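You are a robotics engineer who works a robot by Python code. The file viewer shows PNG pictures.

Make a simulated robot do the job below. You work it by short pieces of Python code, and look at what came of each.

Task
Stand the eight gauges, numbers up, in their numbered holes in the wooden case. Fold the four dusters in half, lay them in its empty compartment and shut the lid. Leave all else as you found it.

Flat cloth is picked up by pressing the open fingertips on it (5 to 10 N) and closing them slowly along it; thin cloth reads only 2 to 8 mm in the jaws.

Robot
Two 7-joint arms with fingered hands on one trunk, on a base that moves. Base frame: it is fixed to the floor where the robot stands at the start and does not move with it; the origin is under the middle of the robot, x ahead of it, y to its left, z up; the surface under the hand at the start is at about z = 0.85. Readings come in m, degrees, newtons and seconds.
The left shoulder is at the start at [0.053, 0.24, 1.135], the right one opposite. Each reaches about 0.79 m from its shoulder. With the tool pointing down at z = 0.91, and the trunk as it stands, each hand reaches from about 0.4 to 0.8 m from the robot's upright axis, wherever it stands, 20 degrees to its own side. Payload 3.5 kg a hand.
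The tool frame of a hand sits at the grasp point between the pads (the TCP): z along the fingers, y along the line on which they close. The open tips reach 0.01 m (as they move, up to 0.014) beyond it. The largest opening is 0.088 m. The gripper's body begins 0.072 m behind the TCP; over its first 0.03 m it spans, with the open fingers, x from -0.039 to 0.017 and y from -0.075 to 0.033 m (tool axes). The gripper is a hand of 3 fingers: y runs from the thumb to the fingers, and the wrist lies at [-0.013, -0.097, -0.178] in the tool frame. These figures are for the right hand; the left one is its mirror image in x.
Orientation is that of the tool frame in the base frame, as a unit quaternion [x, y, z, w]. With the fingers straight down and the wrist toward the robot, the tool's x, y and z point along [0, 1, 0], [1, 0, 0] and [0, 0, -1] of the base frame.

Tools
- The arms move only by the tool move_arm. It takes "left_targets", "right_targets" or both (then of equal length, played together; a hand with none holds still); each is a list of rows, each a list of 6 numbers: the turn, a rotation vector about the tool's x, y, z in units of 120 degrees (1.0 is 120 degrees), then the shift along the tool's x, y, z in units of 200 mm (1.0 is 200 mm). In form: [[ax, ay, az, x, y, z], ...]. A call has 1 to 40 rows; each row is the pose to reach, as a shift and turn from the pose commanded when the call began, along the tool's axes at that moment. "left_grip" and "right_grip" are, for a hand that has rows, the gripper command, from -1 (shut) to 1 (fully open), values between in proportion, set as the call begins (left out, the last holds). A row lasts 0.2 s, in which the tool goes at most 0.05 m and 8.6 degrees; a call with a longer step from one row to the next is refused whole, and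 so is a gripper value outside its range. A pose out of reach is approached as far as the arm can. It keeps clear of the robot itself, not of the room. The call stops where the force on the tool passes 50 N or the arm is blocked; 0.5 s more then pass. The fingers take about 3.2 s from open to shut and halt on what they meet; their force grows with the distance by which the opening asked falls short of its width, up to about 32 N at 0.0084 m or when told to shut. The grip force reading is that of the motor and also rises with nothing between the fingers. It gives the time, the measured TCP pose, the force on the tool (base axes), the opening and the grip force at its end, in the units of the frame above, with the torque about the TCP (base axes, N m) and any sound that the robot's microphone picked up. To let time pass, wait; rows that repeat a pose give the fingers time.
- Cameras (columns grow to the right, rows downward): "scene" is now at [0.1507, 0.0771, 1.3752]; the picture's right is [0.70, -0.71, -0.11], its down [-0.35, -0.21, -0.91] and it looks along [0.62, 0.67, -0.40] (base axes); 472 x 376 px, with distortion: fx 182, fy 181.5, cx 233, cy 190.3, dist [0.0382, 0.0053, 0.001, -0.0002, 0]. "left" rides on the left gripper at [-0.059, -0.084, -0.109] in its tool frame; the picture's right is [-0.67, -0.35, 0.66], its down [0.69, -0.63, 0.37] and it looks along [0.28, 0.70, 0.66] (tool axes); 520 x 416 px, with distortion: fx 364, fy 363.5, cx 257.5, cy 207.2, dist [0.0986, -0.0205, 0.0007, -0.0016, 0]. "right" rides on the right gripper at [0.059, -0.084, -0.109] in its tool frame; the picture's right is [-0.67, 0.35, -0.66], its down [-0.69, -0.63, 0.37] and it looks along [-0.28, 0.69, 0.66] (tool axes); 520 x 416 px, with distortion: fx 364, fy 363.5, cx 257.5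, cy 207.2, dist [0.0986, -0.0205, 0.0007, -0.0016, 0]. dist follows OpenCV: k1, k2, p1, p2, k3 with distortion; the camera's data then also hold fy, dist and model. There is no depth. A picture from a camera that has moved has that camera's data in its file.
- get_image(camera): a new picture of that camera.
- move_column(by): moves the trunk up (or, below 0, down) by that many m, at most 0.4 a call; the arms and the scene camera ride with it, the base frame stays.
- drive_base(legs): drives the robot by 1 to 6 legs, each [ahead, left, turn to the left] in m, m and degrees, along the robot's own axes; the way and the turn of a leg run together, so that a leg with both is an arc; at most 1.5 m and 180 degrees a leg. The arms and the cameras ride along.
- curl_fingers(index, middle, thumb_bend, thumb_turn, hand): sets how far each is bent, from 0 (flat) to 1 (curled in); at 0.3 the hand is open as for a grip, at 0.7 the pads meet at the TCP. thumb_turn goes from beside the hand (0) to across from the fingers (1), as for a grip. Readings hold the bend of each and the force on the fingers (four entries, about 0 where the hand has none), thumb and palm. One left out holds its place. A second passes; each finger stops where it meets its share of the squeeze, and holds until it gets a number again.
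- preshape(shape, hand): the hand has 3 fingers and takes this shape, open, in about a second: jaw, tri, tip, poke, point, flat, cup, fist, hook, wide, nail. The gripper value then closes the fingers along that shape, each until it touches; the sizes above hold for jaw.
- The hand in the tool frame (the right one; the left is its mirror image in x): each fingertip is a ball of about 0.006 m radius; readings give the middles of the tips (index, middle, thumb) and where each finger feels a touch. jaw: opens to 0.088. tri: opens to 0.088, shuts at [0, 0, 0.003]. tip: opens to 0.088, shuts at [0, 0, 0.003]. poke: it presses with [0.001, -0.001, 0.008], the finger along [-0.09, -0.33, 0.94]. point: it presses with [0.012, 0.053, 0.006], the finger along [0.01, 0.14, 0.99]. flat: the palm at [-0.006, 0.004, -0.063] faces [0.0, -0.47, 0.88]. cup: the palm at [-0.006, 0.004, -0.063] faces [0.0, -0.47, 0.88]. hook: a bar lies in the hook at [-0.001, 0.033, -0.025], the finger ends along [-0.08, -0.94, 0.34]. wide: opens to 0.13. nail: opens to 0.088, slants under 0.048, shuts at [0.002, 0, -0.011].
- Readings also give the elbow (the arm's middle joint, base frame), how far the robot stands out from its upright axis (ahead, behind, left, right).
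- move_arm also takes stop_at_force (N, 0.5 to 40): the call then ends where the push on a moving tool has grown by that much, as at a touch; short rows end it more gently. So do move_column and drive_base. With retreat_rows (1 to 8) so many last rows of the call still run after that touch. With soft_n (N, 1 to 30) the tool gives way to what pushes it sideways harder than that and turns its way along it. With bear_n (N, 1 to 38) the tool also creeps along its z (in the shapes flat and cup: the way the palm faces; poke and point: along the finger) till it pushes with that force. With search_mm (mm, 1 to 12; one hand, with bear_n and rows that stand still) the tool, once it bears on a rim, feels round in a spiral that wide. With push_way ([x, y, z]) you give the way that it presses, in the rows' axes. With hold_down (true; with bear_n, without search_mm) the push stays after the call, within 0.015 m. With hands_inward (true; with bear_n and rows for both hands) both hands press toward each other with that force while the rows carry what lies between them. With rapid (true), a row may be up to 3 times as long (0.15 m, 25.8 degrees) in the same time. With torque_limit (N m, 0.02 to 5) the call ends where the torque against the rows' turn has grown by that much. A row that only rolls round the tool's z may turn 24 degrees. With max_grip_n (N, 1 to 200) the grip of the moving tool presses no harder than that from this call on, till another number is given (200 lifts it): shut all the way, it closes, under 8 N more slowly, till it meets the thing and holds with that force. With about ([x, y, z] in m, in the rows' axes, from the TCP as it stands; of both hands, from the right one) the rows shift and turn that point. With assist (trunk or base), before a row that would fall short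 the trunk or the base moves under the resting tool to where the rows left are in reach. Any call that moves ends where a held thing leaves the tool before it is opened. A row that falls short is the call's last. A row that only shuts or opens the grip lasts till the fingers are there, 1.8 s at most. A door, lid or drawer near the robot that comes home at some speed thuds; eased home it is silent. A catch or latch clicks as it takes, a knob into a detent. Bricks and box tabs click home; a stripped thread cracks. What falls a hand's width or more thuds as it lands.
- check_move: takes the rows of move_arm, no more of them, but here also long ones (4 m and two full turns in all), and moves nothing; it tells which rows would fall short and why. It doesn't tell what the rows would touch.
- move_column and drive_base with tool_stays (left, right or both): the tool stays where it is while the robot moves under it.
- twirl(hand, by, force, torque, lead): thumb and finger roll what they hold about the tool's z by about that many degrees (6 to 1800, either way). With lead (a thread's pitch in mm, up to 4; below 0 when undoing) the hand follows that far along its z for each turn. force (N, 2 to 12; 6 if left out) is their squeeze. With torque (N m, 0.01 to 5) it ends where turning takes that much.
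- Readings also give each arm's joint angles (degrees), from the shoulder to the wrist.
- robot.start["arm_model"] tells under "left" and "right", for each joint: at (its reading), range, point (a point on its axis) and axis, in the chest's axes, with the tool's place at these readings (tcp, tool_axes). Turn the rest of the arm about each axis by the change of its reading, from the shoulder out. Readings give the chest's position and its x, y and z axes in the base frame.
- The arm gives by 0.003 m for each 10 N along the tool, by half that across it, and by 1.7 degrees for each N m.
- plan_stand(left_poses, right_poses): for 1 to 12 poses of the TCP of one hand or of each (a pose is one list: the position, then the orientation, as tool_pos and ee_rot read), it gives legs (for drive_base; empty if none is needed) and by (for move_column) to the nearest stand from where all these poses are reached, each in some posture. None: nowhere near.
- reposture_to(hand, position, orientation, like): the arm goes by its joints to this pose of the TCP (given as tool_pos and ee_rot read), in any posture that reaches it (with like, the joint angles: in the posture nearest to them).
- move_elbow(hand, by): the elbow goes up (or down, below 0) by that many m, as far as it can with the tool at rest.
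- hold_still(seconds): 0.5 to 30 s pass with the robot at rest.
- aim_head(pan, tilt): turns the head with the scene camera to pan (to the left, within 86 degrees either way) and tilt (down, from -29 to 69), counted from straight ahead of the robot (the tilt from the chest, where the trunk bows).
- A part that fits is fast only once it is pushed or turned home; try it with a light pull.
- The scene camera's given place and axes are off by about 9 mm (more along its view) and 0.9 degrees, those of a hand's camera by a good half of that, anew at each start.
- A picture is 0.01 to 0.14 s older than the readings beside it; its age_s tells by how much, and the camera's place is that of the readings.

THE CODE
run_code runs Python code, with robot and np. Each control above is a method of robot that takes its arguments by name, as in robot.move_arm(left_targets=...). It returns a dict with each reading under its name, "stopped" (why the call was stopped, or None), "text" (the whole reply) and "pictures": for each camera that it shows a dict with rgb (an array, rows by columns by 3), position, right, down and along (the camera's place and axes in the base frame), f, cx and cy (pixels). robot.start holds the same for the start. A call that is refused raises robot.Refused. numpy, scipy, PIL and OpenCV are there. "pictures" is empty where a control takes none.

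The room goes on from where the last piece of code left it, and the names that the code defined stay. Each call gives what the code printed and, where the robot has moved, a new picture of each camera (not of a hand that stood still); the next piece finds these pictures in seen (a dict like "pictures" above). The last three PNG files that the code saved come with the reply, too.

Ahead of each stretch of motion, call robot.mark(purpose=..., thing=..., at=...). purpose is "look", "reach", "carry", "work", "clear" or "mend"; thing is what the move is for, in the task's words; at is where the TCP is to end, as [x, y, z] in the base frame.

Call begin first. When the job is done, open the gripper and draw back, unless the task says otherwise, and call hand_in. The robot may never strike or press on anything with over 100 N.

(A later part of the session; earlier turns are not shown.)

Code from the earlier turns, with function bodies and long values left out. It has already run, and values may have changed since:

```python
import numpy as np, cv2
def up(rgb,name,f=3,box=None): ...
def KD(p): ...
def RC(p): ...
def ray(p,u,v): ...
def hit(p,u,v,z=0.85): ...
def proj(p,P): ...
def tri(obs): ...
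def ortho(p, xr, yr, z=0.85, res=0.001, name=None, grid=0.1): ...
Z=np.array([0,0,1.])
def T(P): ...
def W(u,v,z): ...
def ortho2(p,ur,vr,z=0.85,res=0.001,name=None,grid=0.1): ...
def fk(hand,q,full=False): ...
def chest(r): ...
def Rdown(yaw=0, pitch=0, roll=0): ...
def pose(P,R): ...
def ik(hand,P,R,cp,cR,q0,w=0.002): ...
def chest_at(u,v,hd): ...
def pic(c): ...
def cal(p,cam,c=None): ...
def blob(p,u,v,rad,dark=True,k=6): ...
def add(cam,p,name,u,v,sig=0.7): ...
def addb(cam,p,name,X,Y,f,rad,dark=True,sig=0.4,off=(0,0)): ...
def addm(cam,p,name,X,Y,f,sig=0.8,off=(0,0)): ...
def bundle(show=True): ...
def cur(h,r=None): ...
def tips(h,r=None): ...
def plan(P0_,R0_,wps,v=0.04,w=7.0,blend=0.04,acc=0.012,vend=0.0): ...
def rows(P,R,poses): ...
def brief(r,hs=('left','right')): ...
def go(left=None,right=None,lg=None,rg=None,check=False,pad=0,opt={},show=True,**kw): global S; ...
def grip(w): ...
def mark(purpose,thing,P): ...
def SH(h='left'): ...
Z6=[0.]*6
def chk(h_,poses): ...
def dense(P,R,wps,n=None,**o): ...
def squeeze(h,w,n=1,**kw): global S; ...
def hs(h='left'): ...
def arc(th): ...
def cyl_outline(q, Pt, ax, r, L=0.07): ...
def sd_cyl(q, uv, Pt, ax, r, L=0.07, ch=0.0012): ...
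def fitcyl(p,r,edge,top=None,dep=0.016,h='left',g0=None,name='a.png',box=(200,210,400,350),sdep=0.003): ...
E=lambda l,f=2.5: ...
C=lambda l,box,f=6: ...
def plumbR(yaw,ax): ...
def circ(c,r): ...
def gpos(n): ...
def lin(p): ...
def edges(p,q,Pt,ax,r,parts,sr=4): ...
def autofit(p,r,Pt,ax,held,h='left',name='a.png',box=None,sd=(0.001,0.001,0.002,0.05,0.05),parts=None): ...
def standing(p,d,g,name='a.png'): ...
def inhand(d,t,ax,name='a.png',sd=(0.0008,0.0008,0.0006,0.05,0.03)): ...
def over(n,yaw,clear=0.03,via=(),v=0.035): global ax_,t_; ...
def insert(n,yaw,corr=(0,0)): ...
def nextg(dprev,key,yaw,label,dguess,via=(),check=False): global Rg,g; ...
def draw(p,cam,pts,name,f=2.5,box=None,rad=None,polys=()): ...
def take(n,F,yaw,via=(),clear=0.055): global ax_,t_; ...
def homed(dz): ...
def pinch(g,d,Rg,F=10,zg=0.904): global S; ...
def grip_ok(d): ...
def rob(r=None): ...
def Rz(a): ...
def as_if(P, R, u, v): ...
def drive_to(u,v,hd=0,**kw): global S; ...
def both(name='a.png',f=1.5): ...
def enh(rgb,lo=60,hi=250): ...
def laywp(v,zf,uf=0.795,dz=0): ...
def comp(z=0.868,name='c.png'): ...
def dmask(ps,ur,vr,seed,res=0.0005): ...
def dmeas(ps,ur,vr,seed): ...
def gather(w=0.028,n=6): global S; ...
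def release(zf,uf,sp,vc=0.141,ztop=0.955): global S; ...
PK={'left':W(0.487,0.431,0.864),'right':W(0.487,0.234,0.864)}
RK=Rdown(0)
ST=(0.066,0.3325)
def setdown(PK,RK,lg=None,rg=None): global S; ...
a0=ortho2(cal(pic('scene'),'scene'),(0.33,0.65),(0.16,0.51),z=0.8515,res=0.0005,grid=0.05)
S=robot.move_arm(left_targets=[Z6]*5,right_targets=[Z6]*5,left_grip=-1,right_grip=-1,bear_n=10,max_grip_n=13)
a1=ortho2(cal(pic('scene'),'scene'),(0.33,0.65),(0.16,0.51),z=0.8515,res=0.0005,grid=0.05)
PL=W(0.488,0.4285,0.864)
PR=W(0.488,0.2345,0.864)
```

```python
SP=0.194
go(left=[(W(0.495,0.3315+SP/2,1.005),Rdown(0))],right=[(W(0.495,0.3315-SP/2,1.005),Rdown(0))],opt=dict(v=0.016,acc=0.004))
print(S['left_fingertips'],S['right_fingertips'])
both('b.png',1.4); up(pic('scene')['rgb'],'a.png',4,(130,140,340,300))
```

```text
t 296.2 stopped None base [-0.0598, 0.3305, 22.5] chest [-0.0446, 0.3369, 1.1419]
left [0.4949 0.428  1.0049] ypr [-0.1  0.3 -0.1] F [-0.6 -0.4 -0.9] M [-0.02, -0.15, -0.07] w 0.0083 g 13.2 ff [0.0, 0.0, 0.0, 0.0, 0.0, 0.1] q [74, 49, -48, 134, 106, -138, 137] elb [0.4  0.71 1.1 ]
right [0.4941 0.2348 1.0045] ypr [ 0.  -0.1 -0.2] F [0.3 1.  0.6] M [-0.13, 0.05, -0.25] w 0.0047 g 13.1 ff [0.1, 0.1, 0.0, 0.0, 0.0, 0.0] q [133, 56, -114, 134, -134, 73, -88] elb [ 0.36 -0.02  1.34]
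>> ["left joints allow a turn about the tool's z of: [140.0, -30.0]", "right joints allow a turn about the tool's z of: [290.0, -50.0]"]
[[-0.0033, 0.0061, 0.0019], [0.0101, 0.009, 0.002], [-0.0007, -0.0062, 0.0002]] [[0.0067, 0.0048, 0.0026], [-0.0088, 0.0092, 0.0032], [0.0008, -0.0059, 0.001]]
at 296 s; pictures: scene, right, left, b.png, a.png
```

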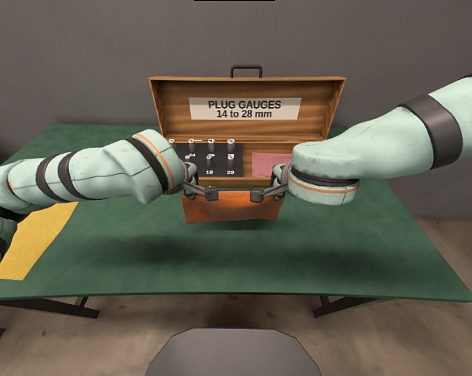

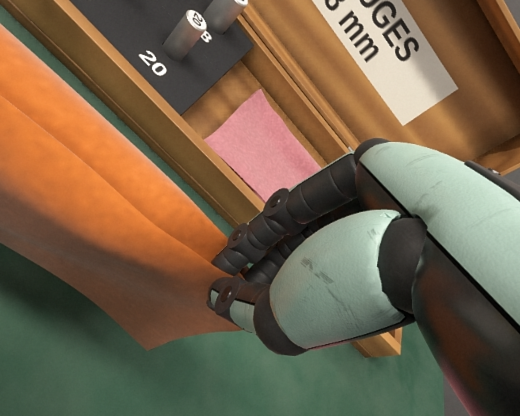

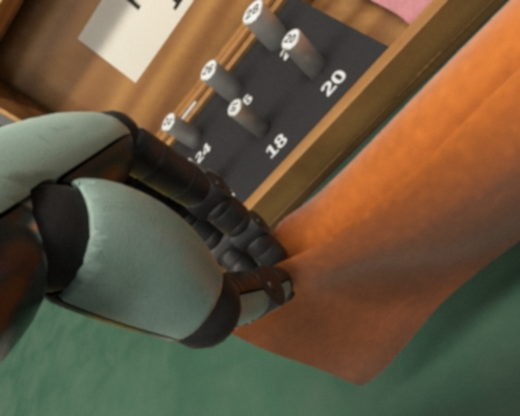

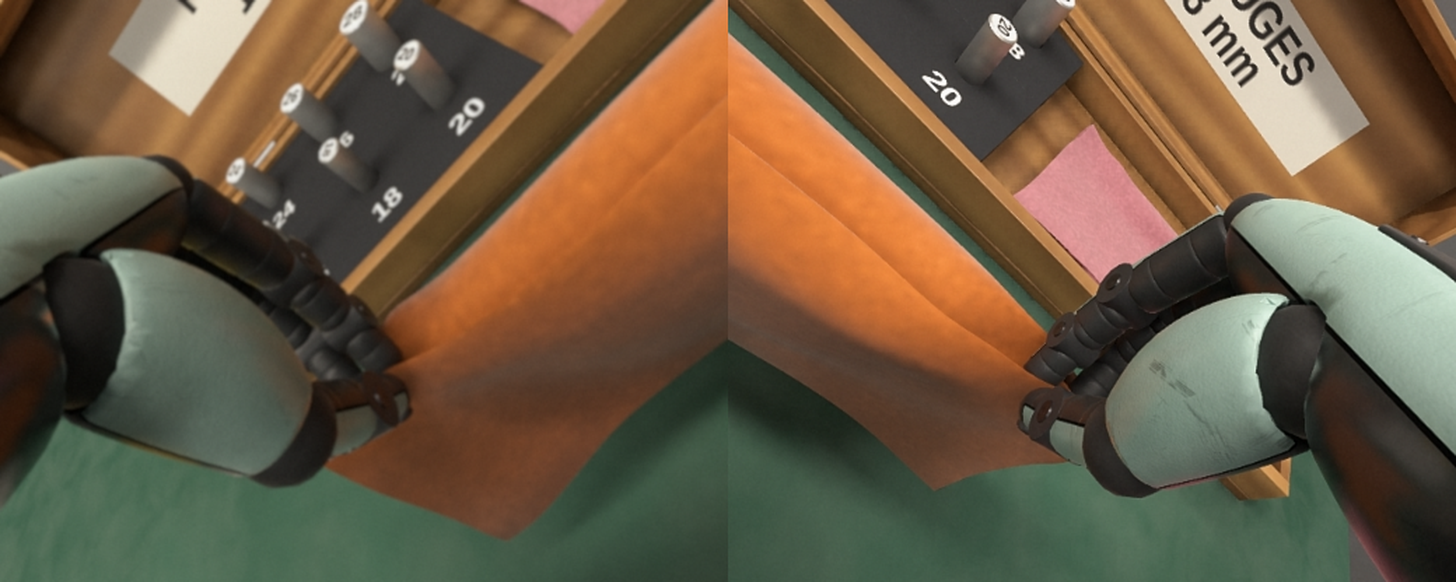

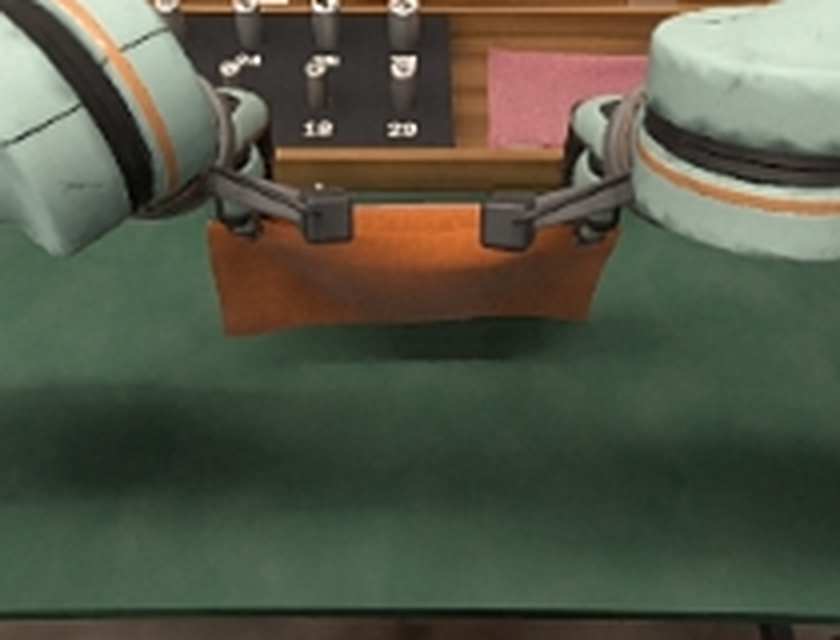

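```python
pl,pr,ps=cal(pic('left'),'left'),cal(pic('right'),'right'),cal(pic('scene'),'scene')
def tri2(obs):
    A=np.zeros((3,3)); b=np.zeros(3); L=[]
    for p,px in obs:
        o=np.array(p['position']); d=hit(p,px,0.5)-o if False else None
    return
up(ps['rgb'],'a.png',9,(170,175,300,245))
```

```text
at 296 s; pictures: a.png
```

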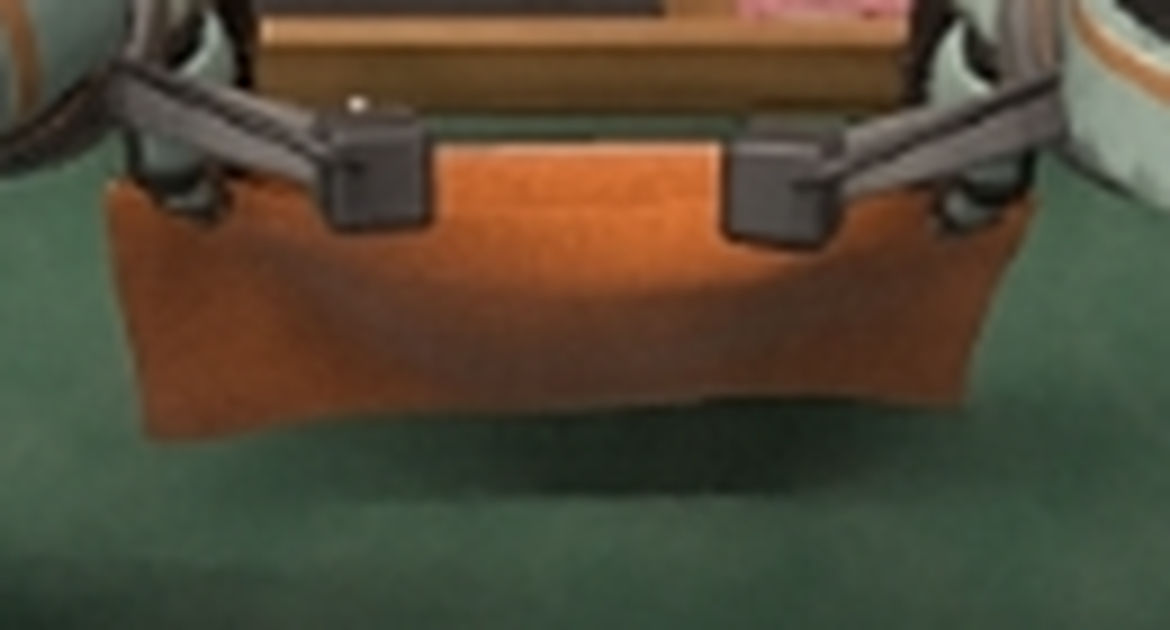

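```python
for nm,obs in(('L',[(pl,362,385),(ps,170+146/9-.5,175+440/9-.5)]),('R',[(pr,149,349),(ps,170+963/9-.5,175+410/9-.5)])):
    X,e=tri(obs); print(nm,np.round(T(X),4),e)
# top corners
for nm,obs in(('Ltop',[(pl,235,336),(ps,170+108/9-.5,175+187/9-.5)]),('Rtop',[(pr,243,331),(ps,170+1038/9-.5,175+203/9-.5)])):
    X,e=tri(obs); print(nm,np.round(T(X),4),e)
```

```text
L [0.4776 0.4622 0.8978] [array([-0.1,  0. ]), array([0., 0.])]
R [0.494  0.2123 0.8947] [array([-0.7, -0.1]), array([ 0.1, -0.1])]
Ltop [0.4839 0.4502 1.0101] [array([-6.8, -5.2]), array([0.3, 1.3])]
Rtop [0.4889 0.2157 0.9991] [array([12. , -4.9]), array([-1.1,  2. ])]
at 296 s; pictures: none, as the robot has not moved
```

```python
mark('carry','orange duster',W(0.795,0.141-SP/2,0.890))
drive_to(0.116,0.141)
brief(S)
wl=laywp(0.141+SP/2,0.890,0.795); wr=laywp(0.141-SP/2,0.890,0.795)
go(left=wl,right=wr,opt=dict(v=0.025,acc=0.005,blend=0.03))
comp(0.878,'c.png'); both('b.png',1.4)
```

```text
base [0.1115 0.1387 0.    ] 0.0 None
t 298.6 stopped None base [0.0505, 0.1706, 22.3] chest [0.0683, 0.1773, 1.142]
left [0.5392 0.2356 1.0049] ypr [-0.5  0.3 -0.1] F [-1.4  0.3  0.6] M [0.18, -0.14, -0.19] w 0.0083 g 13.3 ff [0.0, 0.1, 0.1, 0.1, 0.1, 0.0] q [74, 49, -48, 134, 106, -138, 137] elb [0.45 0.52 1.1 ]
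right [0.538  0.0424 1.0045] ypr [-0.3  0.1  0.1] F [-0.9 -1.1  0. ] M [0.24, -0.02, -0.06] w 0.0047 g 12.9 ff [0.1, 0.0, 0.0, 0.0, 0.1, 0.0] q [133, 57, -114, 134, -134, 73, -88] elb [ 0.4  -0.21  1.34]
t 303.8 stopped None base [0.0503, 0.1708, 22.3] chest [0.0692, 0.1782, 1.1422]
left [0.7957 0.2386 0.89  ] ypr [-0.1  0.1  0.1] F [-1.2  0.9  1.8] M [-0.23, -0.04, -0.04] w 0.0083 g 13.0 ff [0.0, 0.1, 0.1, 0.1, 0.0, 0.0] q [70, 25, -42, 64, 57, -86, 68] elb [0.46 0.42 1.04]
right [0.7951 0.0446 0.8901] ypr [-0.1  0.   0. ] F [0.7 0.  0.2] M [0.05, 0.14, -0.04] w 0.0047 g 13.4 ff [0.0, 0.1, 0.1, 0.0, 0.0, 0.1] q [104, 33, -111, 64, -115, 48, -123] elb [ 0.49 -0.13  1.19]
>> ["left joints allow a turn about the tool's z of: [60.0, -60.0]", "right joints allow a turn about the tool's z of: [50.0, -20.0]"]
at 304 s; pictures: scene, right, left, c.png, b.png
```

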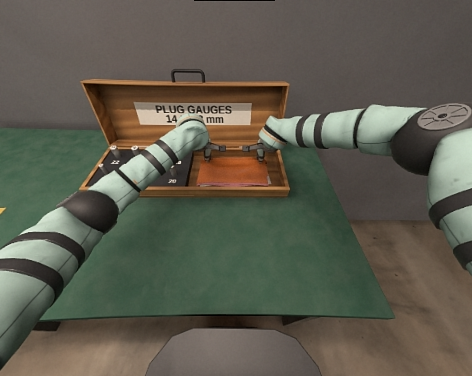

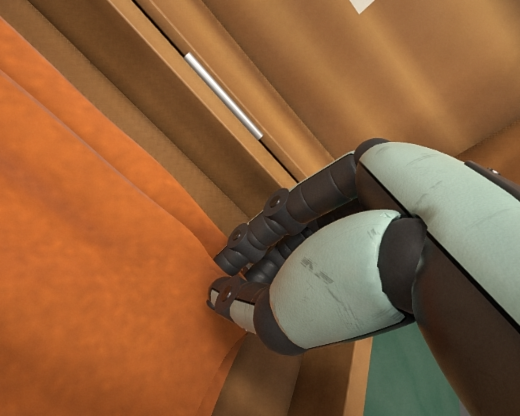

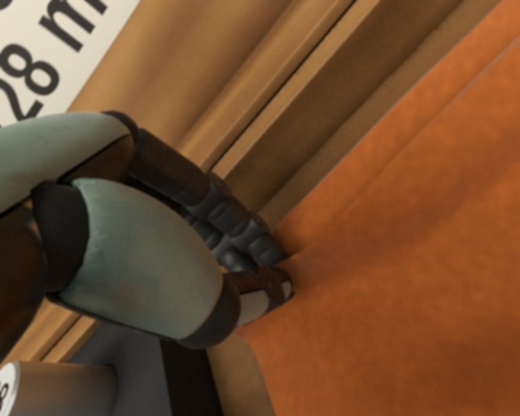

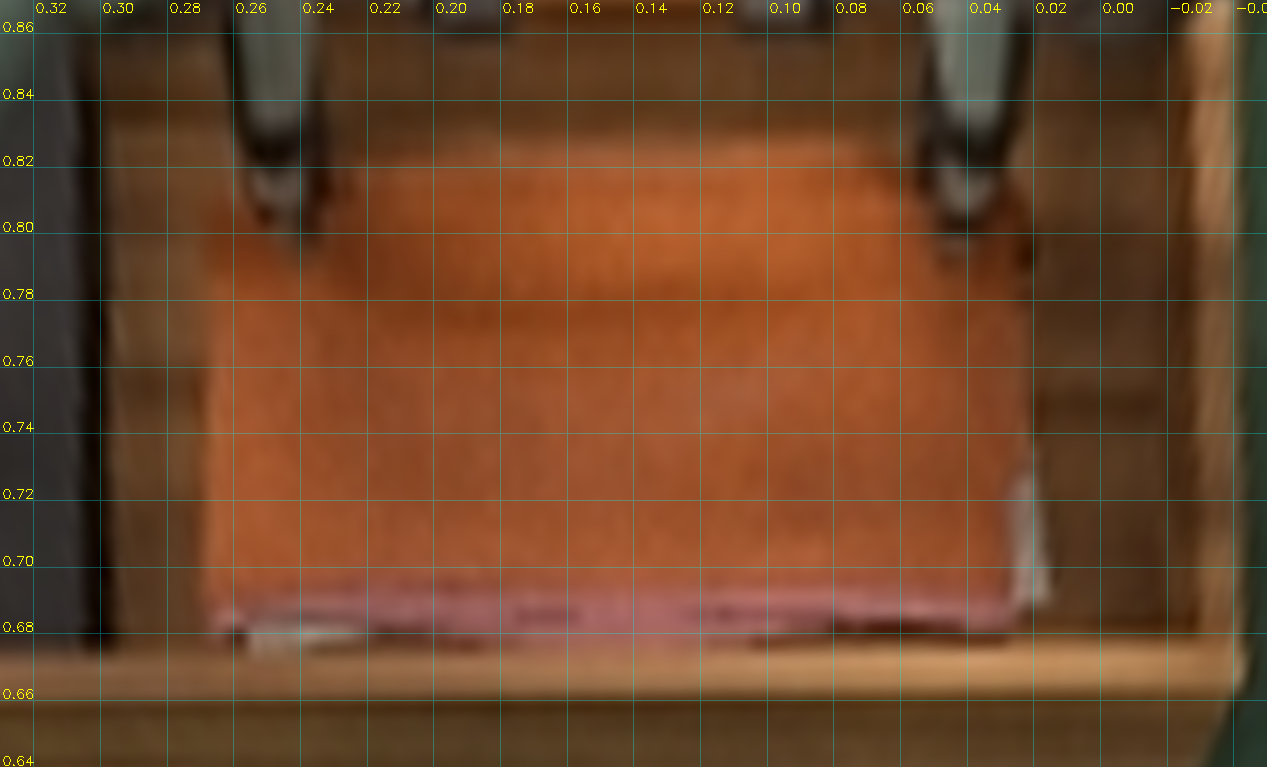

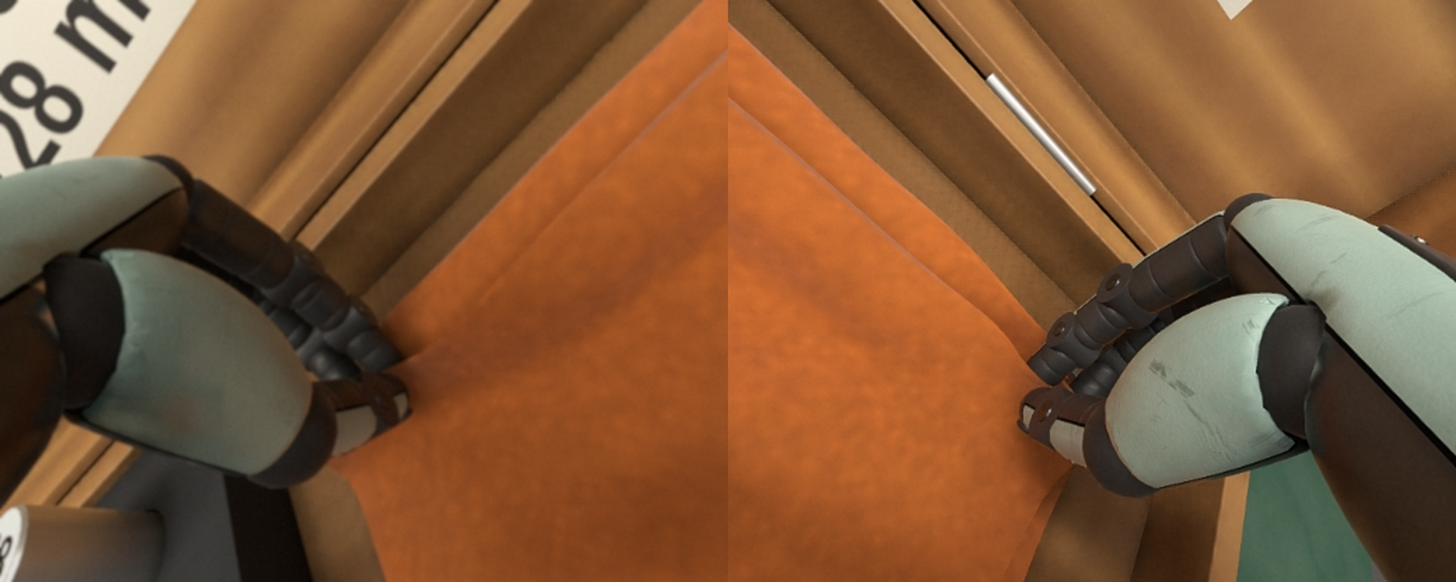

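```python
def release(zf,uf,sp,vc=0.141,ztop=0.955,du=0.004):
    global S
    mark('clear','duster',W(uf-0.02,vc-sp/2,ztop))
    a={}
    for h,s in(('left',1),('right',-1)):
        P,R=cur(h); v=vc+s*sp/2
        a[h+'_targets']=rows(P,R,[(W(uf+d*du,v,zf),Rdown(0)) for d in(0.25,0.5,0.75,1,1)])
    S=robot.move_arm(**a,left_grip=grip(0.03),right_grip=grip(0.03)); brief(S)
    go(left=[(W(uf+du,vc+sp/2,zf+0.03),None,0.012),(W(uf-0.04,vc+sp/2,ztop),None)],right=[(W(uf+du,vc-sp/2,zf+0.03),None,0.012),(W(uf-0.04,vc-sp/2,ztop),None)],opt=dict(v=0.025,acc=0.006,blend=0.015))
release(0.890,0.795,SP,du=0.0)
comp(0.878,'c.png'); both('b.png',1.4)
def handortho(z,name='a.png'):
    a0=ortho2(cal(pic('left'),'left'),(0.64,0.87),(-0.03,0.31),z=z,res=0.0005,grid=0.02)
    a1=ortho2(cal(pic('right'),'right'),(0.64,0.87),(-0.03,0.31),z=z,res=0.0005,grid=0.02)
    up(np.hstack([a0,a1]),name,1)
handortho(0.878)
```

```text
t 304.9 stopped None base [0.0503, 0.1708, 22.3] chest [0.0692, 0.1782, 1.1422]
left [0.7946 0.2377 0.8903] ypr [-0.1  0.1  0.1] F [0.1 1.7 1.3] M [-0.31, 0.07, -0.07] w 0.0309 g 0.0 ff [0.1, 0.1, 0.1, 0.0, 0.0, 0.0] q [70, 25, -42, 65, 57, -86, 68] elb [0.46 0.42 1.03]
right [0.7946 0.0437 0.8905] ypr [ 0.3  0.1 -0.1] F [-0.1 -0.2  0.1] M [0.03, -0.1, -0.21] w 0.0317 g 0.1 ff [0.0, 0.0, 0.0, 0.0, 0.0, 0.1] q [104, 33, -111, 64, -115, 48, -124] elb [ 0.49 -0.13  1.19]
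>> ["left joints allow a turn about the tool's z of: [70.0, -50.0]", "right joints allow a turn about the tool's z of: [50.0, -20.0]"]
t 306.9 stopped None base [0.0503, 0.1708, 22.3] chest [0.0689, 0.1781, 1.1422]
left [0.7547 0.2383 0.9545] ypr [-0.1  0.1  0.1] F [ 0.2  0.2 -0.5] M [0.16, 0.01, -0.14] w 0.0312 g 0.1 ff [0.0, 0.0, 0.0, 0.0, 0.1, 0.1] q [70, 30, -37, 81, 66, -105, 79] elb [0.46 0.44 1.04]
right [0.755  0.0442 0.9555] ypr [0.3 0.1 0.1] F [ 0.7 -0.7  2. ] M [-0.08, 0.34, -0.21] w 0.0317 g 0.1 ff [0.0, 0.0, 0.1, 0.0, 0.1, 0.1] q [114, 42, -112, 81, -117, 54, -119] elb [ 0.47 -0.16  1.25]
>> ["left joints allow a turn about the tool's z of: [90.0, -80.0]", "right joints allow a turn about the tool's z of: [80.0, -30.0]"]
at 307 s; pictures: scene, right, left, c.png, b.png, a.png
```

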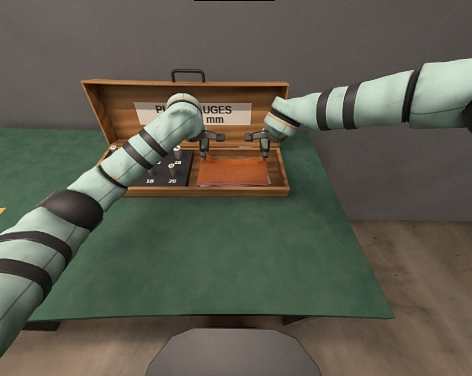

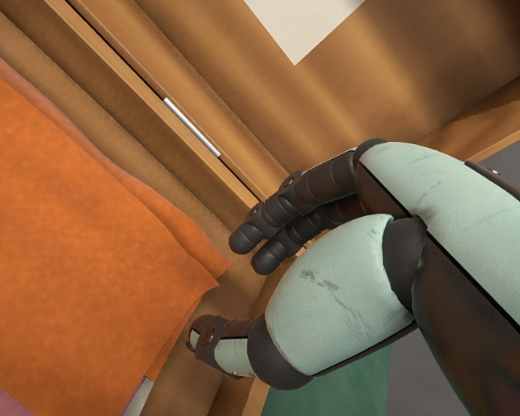

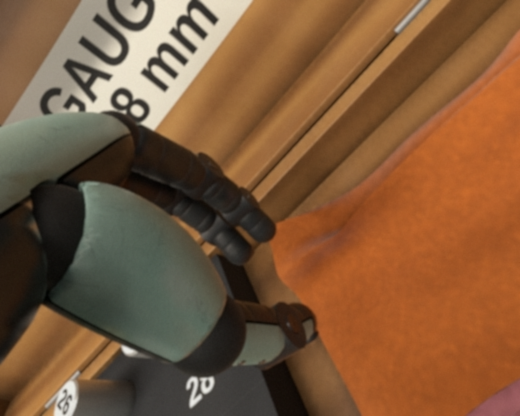

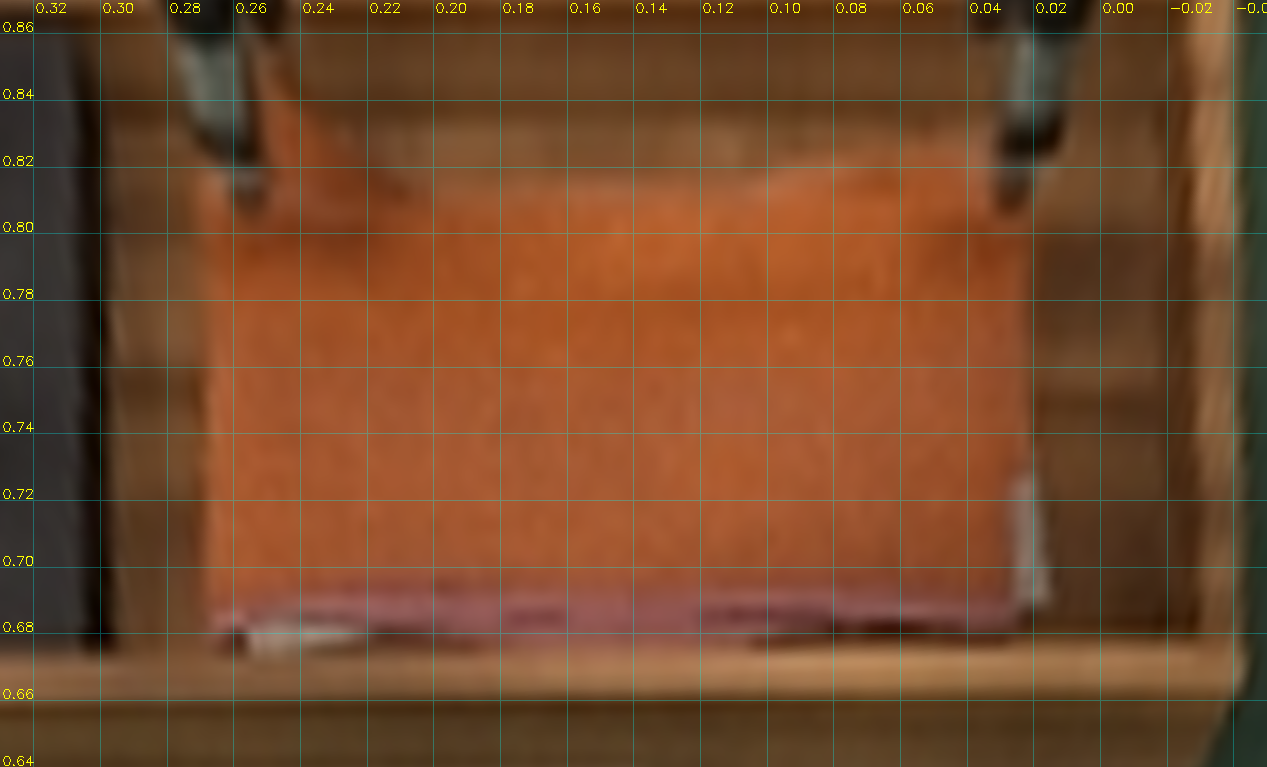

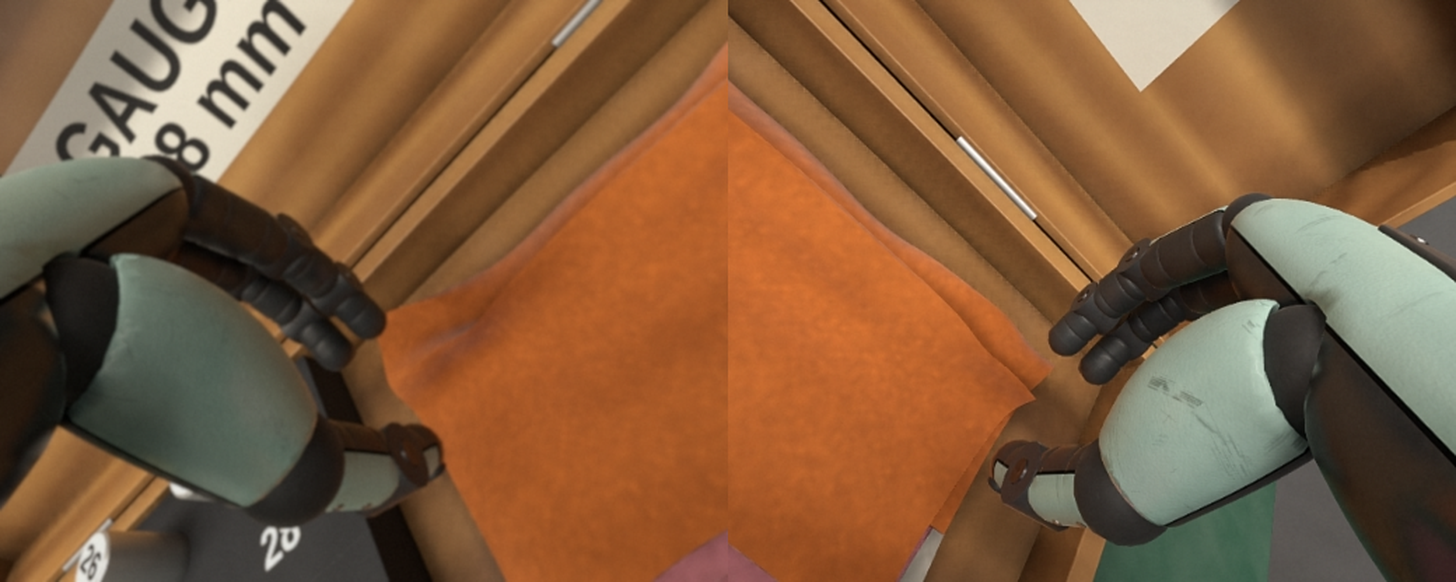

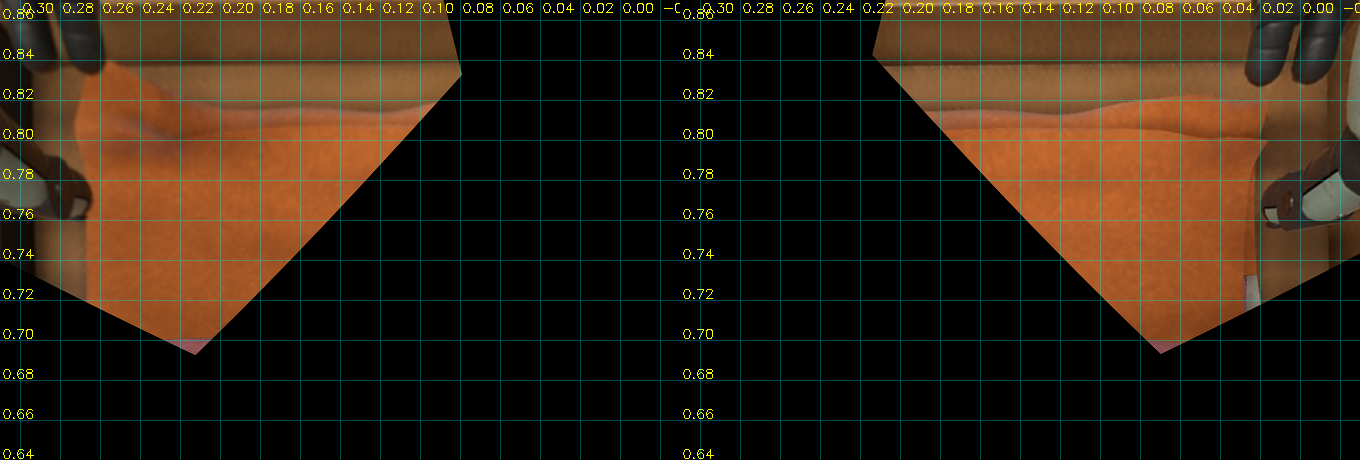

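```python
pl,pr,ps=pic('left'),pic('right'),pic('scene')
up(pr['rgb'],'a.png',4,(0,150,290,416)); up(pl['rgb'],'b.png',4,(230,120,520,416)); up(ps['rgb'],'c.png',12,(185,135,285,200))
```

```text
at 307 s; pictures: a.png, b.png, c.png
```

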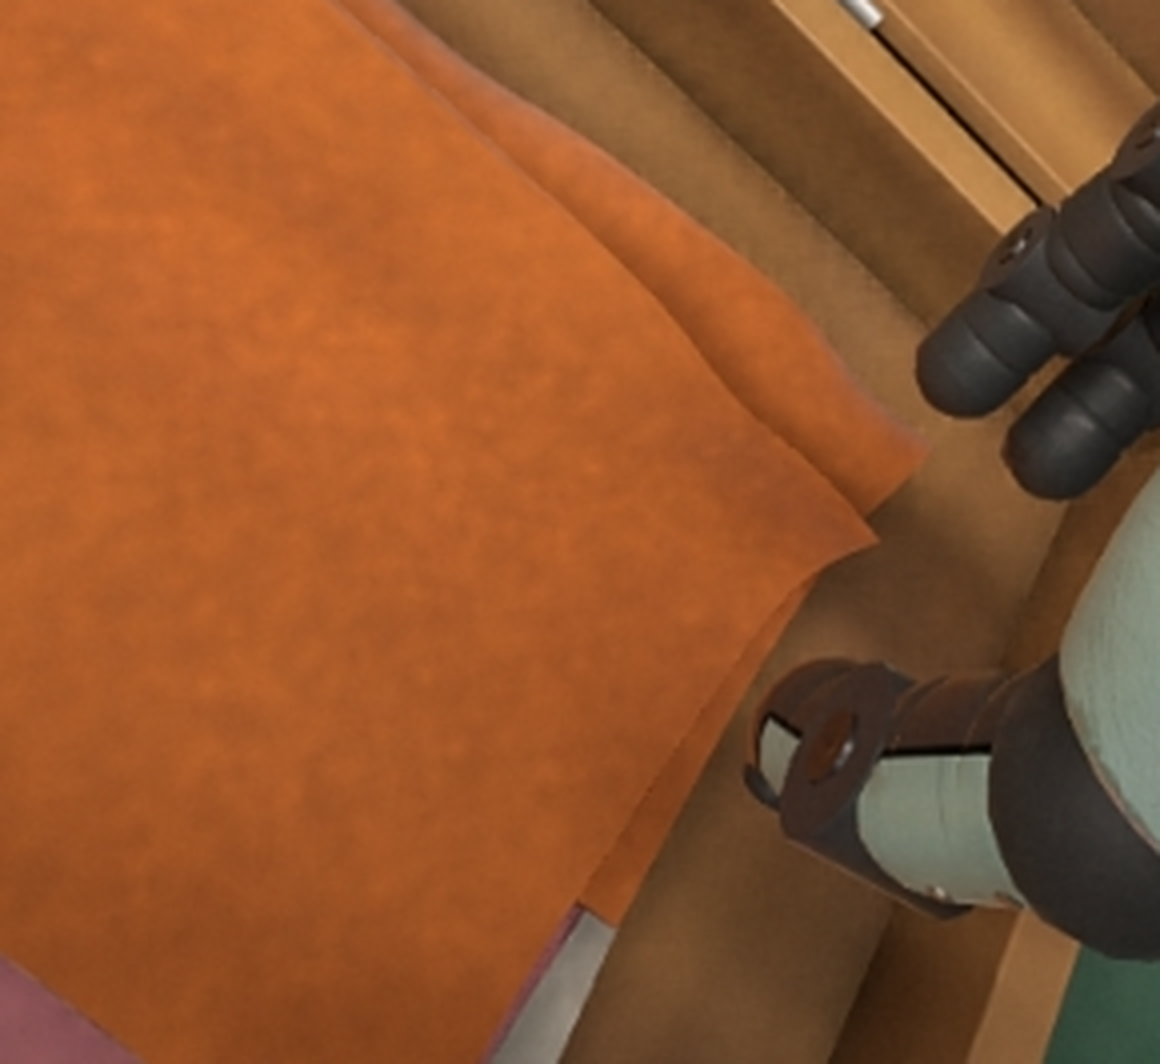

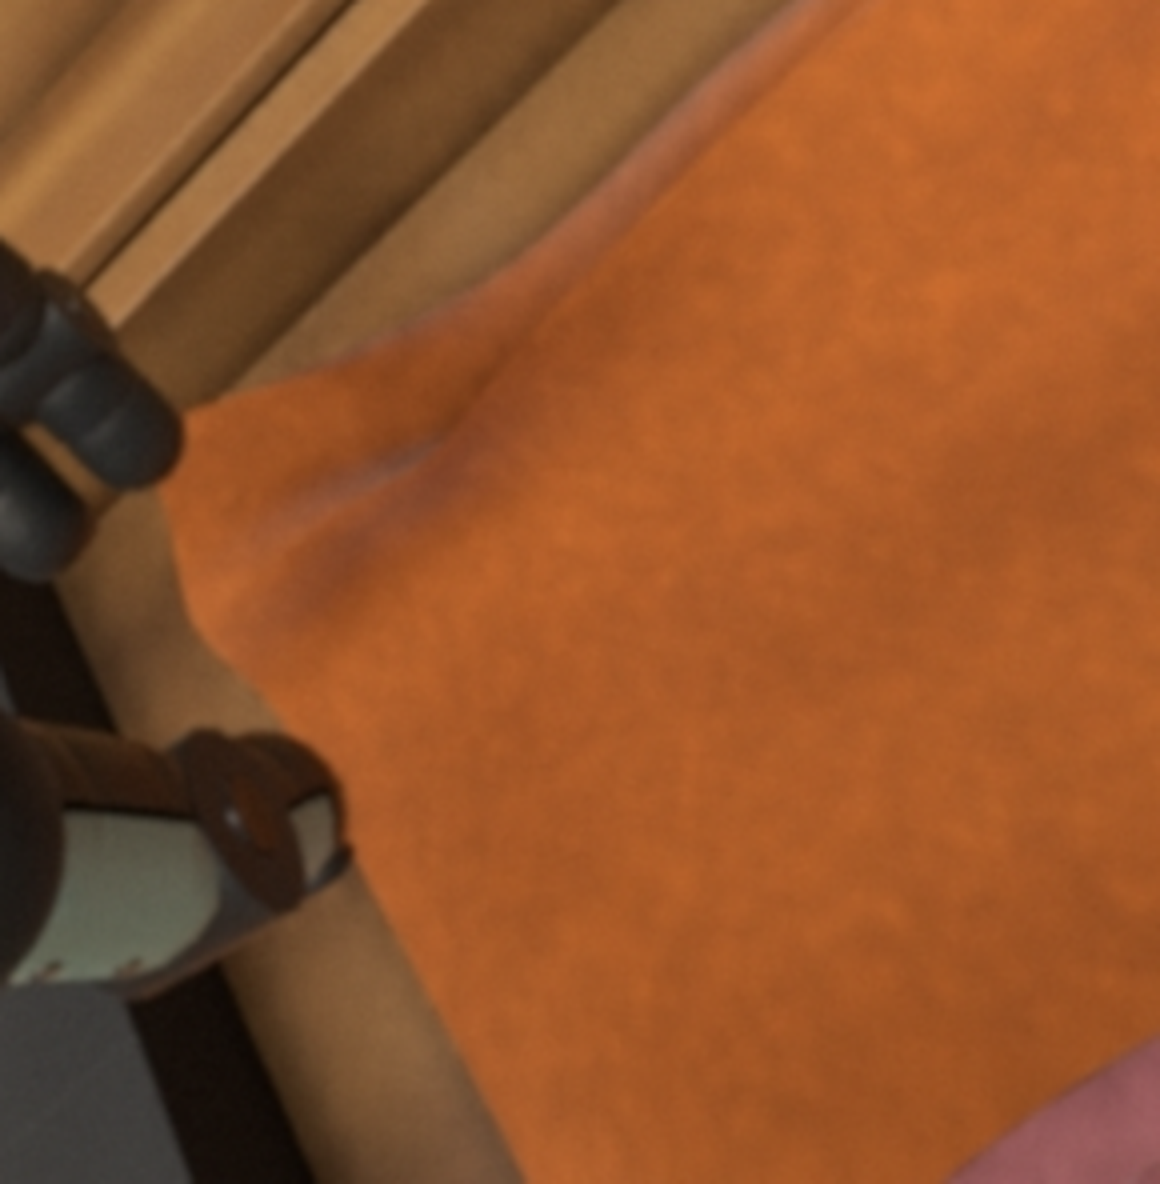

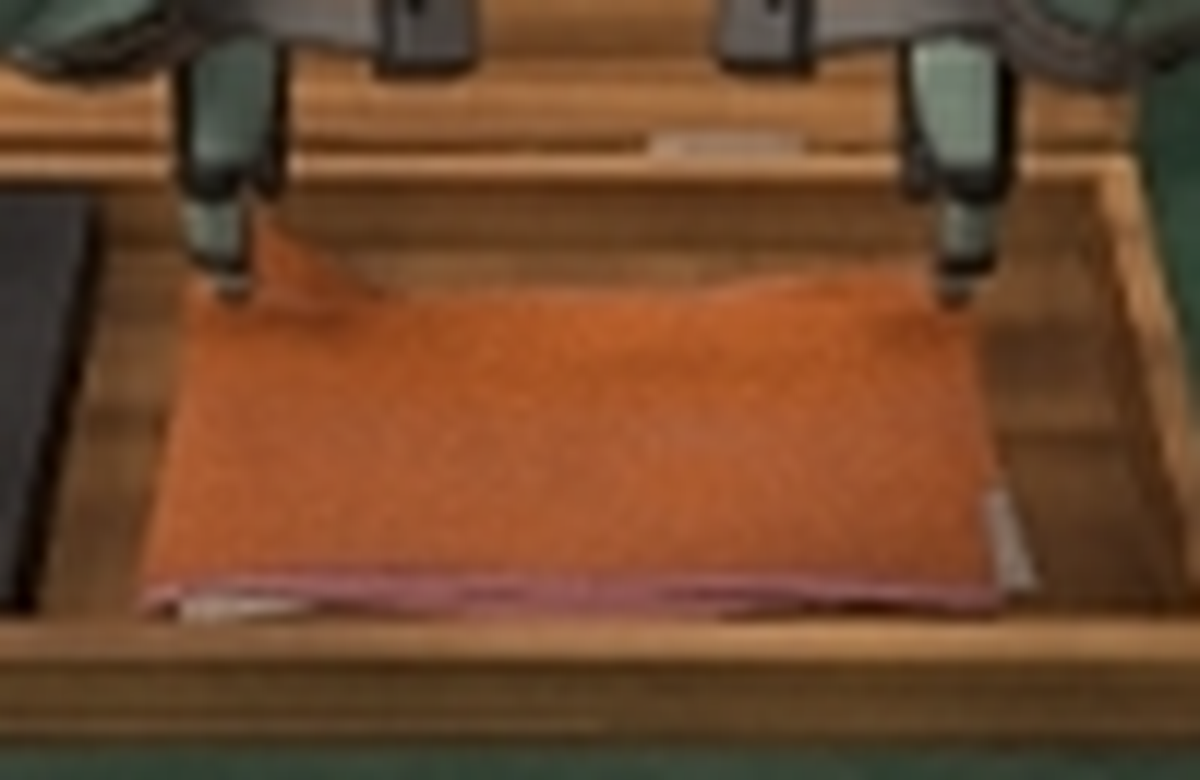

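```python
cl,cr,cs=cal(pl,'left'),cal(pr,'right'),cal(ps,'scene')
def sp(x,y): return (185+x/12-.5,135+y/12-.5)
for nm,obs in (('peak',[(cl,230+170/4-.5,120+415/4-.5),(cs,*sp(255,205))]),
               ('Ltop',[(cl,230+200/4-.5,120+630/4-.5),(cs,*sp(192,275))]),
               ('Rridge',[(cr,878/4-.5,150+543/4-.5),(cs,*sp(975,290))]),
               ('Rbot',[(cr,617/4-.5,150+925/4-.5),(cs,*sp(1008,485))])):
    X,e=tri(obs); print(nm,np.round(T(X),4),e)
P,R=cur('left'); print([np.round(T(P+R@np.array(t)),4) for t in S['left_fingertips']])
for t in S['left_fingertips']: print(proj(cl,P+R@np.array(t)),(proj(cs,P+R@np.array(t))-[185-.5,135-.5])*12)
print(S['left_wrist_force'],S.get('left_touch'))
```

```text
peak [0.8074 0.2435 0.9163] [array([-1.3,  0. ]), array([0.1, 0.1])]
Ltop [0.786  0.2606 0.9058] [array([-3.3,  0.2]), array([0.4, 0.3])]
Rridge [0.7807 0.0283 0.9077] [array([2.1, 0.3]), array([-0.3,  0.2])]
Rbot [0.7357 0.018  0.871 ] [array([2.1, 0.6]), array([-0.3,  0.1])]
[array([0.7751, 0.2335, 0.9512]), array([0.7761, 0.2483, 0.9515]), array([0.7324, 0.2389, 0.9523])]
[[262.44738151 229.7270632 ]] [[265.87960978 181.11708638]]
[[238.03624046 251.0540268 ]] [[213.52403755 177.57873252]]
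[[294.65156901 325.14485378]] [[229.21661724 277.43603516]]
[0.1, 0.3, -0.5] None
at 307 s; pictures: none, as the robot has not moved
```

```python
mark('mend','orange duster',W(0.80,0.24,0.903))
go(left=[(W(0.798,0.24,0.945),Rdown(0),0.02),(W(0.80,0.24,0.925),None,0.01)],lg=grip(0.048),opt=dict(v=0.02,acc=0.006,blend=0.015))
pl2,ps2=pic('left'),pic('scene')
up(pl2['rgb'],'b.png',2.2); up(ps2['rgb'],'c.png',12,(185,135,285,200))
```

```text
t 308.7 stopped None base [0.0503, 0.1708, 22.3] chest [0.0692, 0.1781, 1.1422]
left [0.8001 0.2404 0.9253] ypr [ 0.4 -0.1  0.2] F [-0.4 -0.3  1.5] M [0.17, 0.05, 0.05] w 0.0473 g 0.0 ff [0.0, 0.0, 0.0, 0.0, 0.0, 0.0] q [73, 26, -39, 65, 60, -91, 68] elb [0.47 0.42 1.05]
>> ["left joints allow a turn about the tool's z of: [60.0, -50.0]"]
at 309 s; pictures: scene, left, b.png, c.png
```

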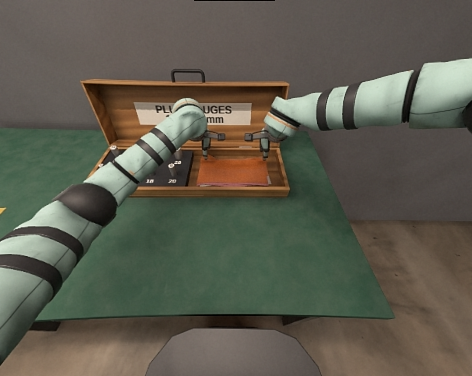

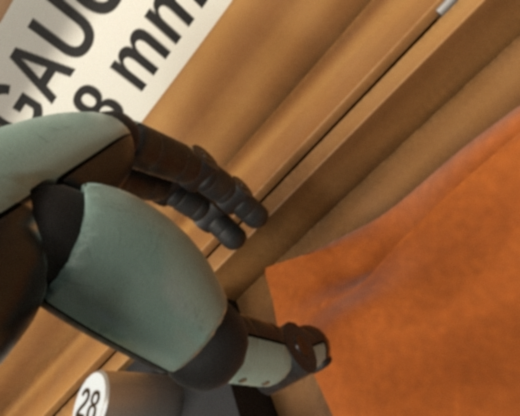

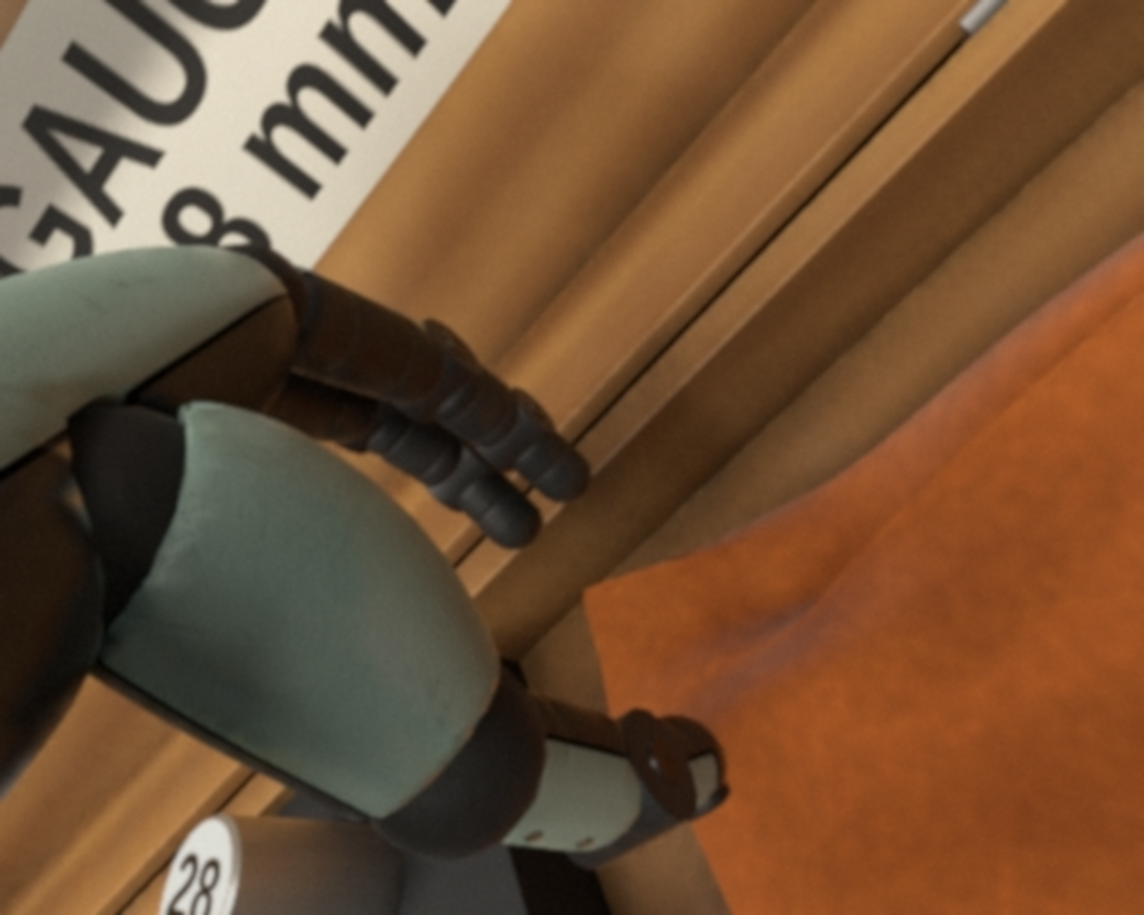

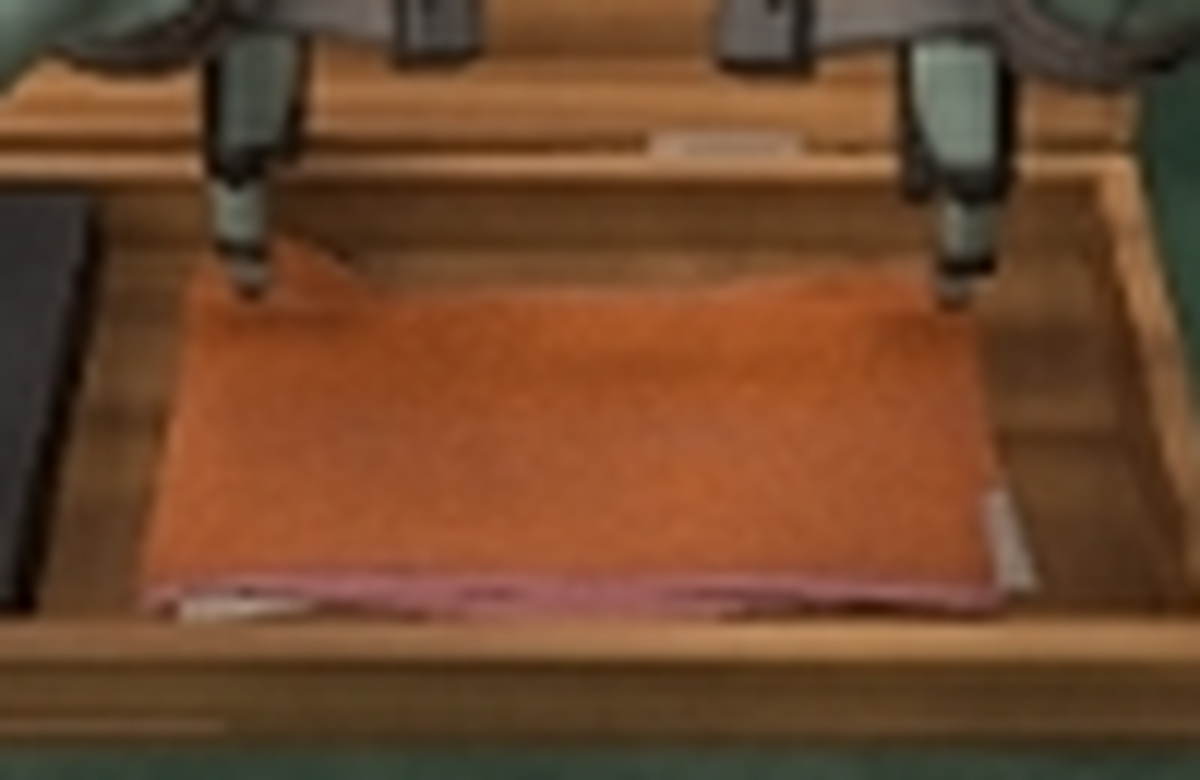

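```python
cl2=cal(pl2,'left'); cs2=cal(ps2,'scene')
X,e=tri([(cl2,584/2.2-.5,590/2.2-.5),(cl,230+150/4-.5,120+422/4-.5)]); print(np.round(T(X),4),e,(proj(cs2,X)-[184.5,134.5])*12)
for z in(0.89,0.90,0.91,0.92):
    X=hit(cl2,584/2.2-.5,590/2.2-.5,z); print(np.round(T(X),4),(proj(cl,X)-[229.5,119.5])*4,(proj(cs2,X)-[184.5,134.5])*12)
# valley end
X,e=tri([(cl2,795/2.2-.5,617/2.2-.5),(cl,230+430/4-.5,120+448/4-.5)]); print(np.round(T(X),4),e)
X,e=tri([(cl2,838/2.2-.5,477/2.2-.5),(cl,230+480/4-.5,120+280/4-.5)]); print(np.round(T(X),4),e)
```

```text
[0.8145 0.2488 0.91  ] [array([0.2, 0. ]), array([-0.2, -0. ])] [[243.95285219 208.2936274 ]]
[0.8306 0.2596 0.89  ] [[147.26269453 442.01744867]] [[223.06784317 225.68113218]]
[0.8226 0.2542 0.9   ] [[147.93545879 432.60110304]] [[233.18442702 217.05737413]]
[0.8145 0.2489 0.91  ] [[148.69560968 421.96425941]] [[243.68623633 208.10309792]]
[0.8065 0.2435 0.92  ] [[149.56138601 409.85277132]] [[254.5958044  198.79884276]]
[0.7926 0.2223 0.8897] [array([-0.6,  0.2]), array([ 0.4, -0.2])]
[0.8123 0.2014 0.8845] [array([-2.7,  2.5]), array([ 2. , -1.9])]
at 309 s; pictures: none, as the robot has not moved
```

```python
go(left=[(W(0.801,0.241,0.897),Rdown(0),0.008)],right=[(W(0.795,0.046,0.945),Rdown(0),0.02),(W(0.80,0.046,0.92),None,0.01)],rg=grip(0.056),opt=dict(v=0.02,acc=0.006,blend=0.015))
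pr2,pl3,ps3=pic('right'),pic('left'),pic('scene')
up(pr2['rgb'],'a.png',2.2); up(pl3['rgb'],'b.png',2.2); up(ps3['rgb'],'c.png',12,(185,135,285,200))
def shifted(p,dP):
    q=dict(p); q['position']=np.array(p['position'])+dP; return q
P0r=W(0.755,0.0442,0.9555)
X,e=tri([(shifted(cr,W(0.7765,0.0444,0.9558)-P0r),210,294),(shifted(cr,W(0.5307,0.0427,0.959)-P0r),310,114)]); print('pink corner',np.round(T(X),4),e)
```

```text
t 310.4 stopped None base [0.0503, 0.1708, 22.3] chest [0.0693, 0.1783, 1.1422]
left [0.8014 0.2403 0.897 ] ypr [-0.1 -0.2  0. ] F [-0.5  0.3  2.7] M [0.14, 0.1, 0.1] w 0.0473 g 0.0 ff [0.0, 0.0, 0.1, 0.0, 0.1, 0.1] q [71, 25, -40, 63, 57, -86, 66] elb [0.47 0.42 1.04]
right [0.8008 0.0459 0.92  ] ypr [-0.1 -0.1  0.1] F [ 1.1 -0.4  1.6] M [-0.12, 0.17, 0.02] w 0.0536 g 0.0 ff [0.0, 0.0, 0.0, 0.0, 0.1, 0.0] q [107, 34, -110, 64, -112, 50, -128] elb [ 0.49 -0.13  1.21]
>> ["left joints allow a turn about the tool's z of: [60.0, -50.0]", "right joints allow a turn about the tool's z of: [50.0, -20.0]"]
pink corner [0.8075 0.0216 0.8855] [array([0.7, 0.4]), array([-0.4, -0.2])]
at 310 s; pictures: scene, right, left, a.png, b.png, c.png
```

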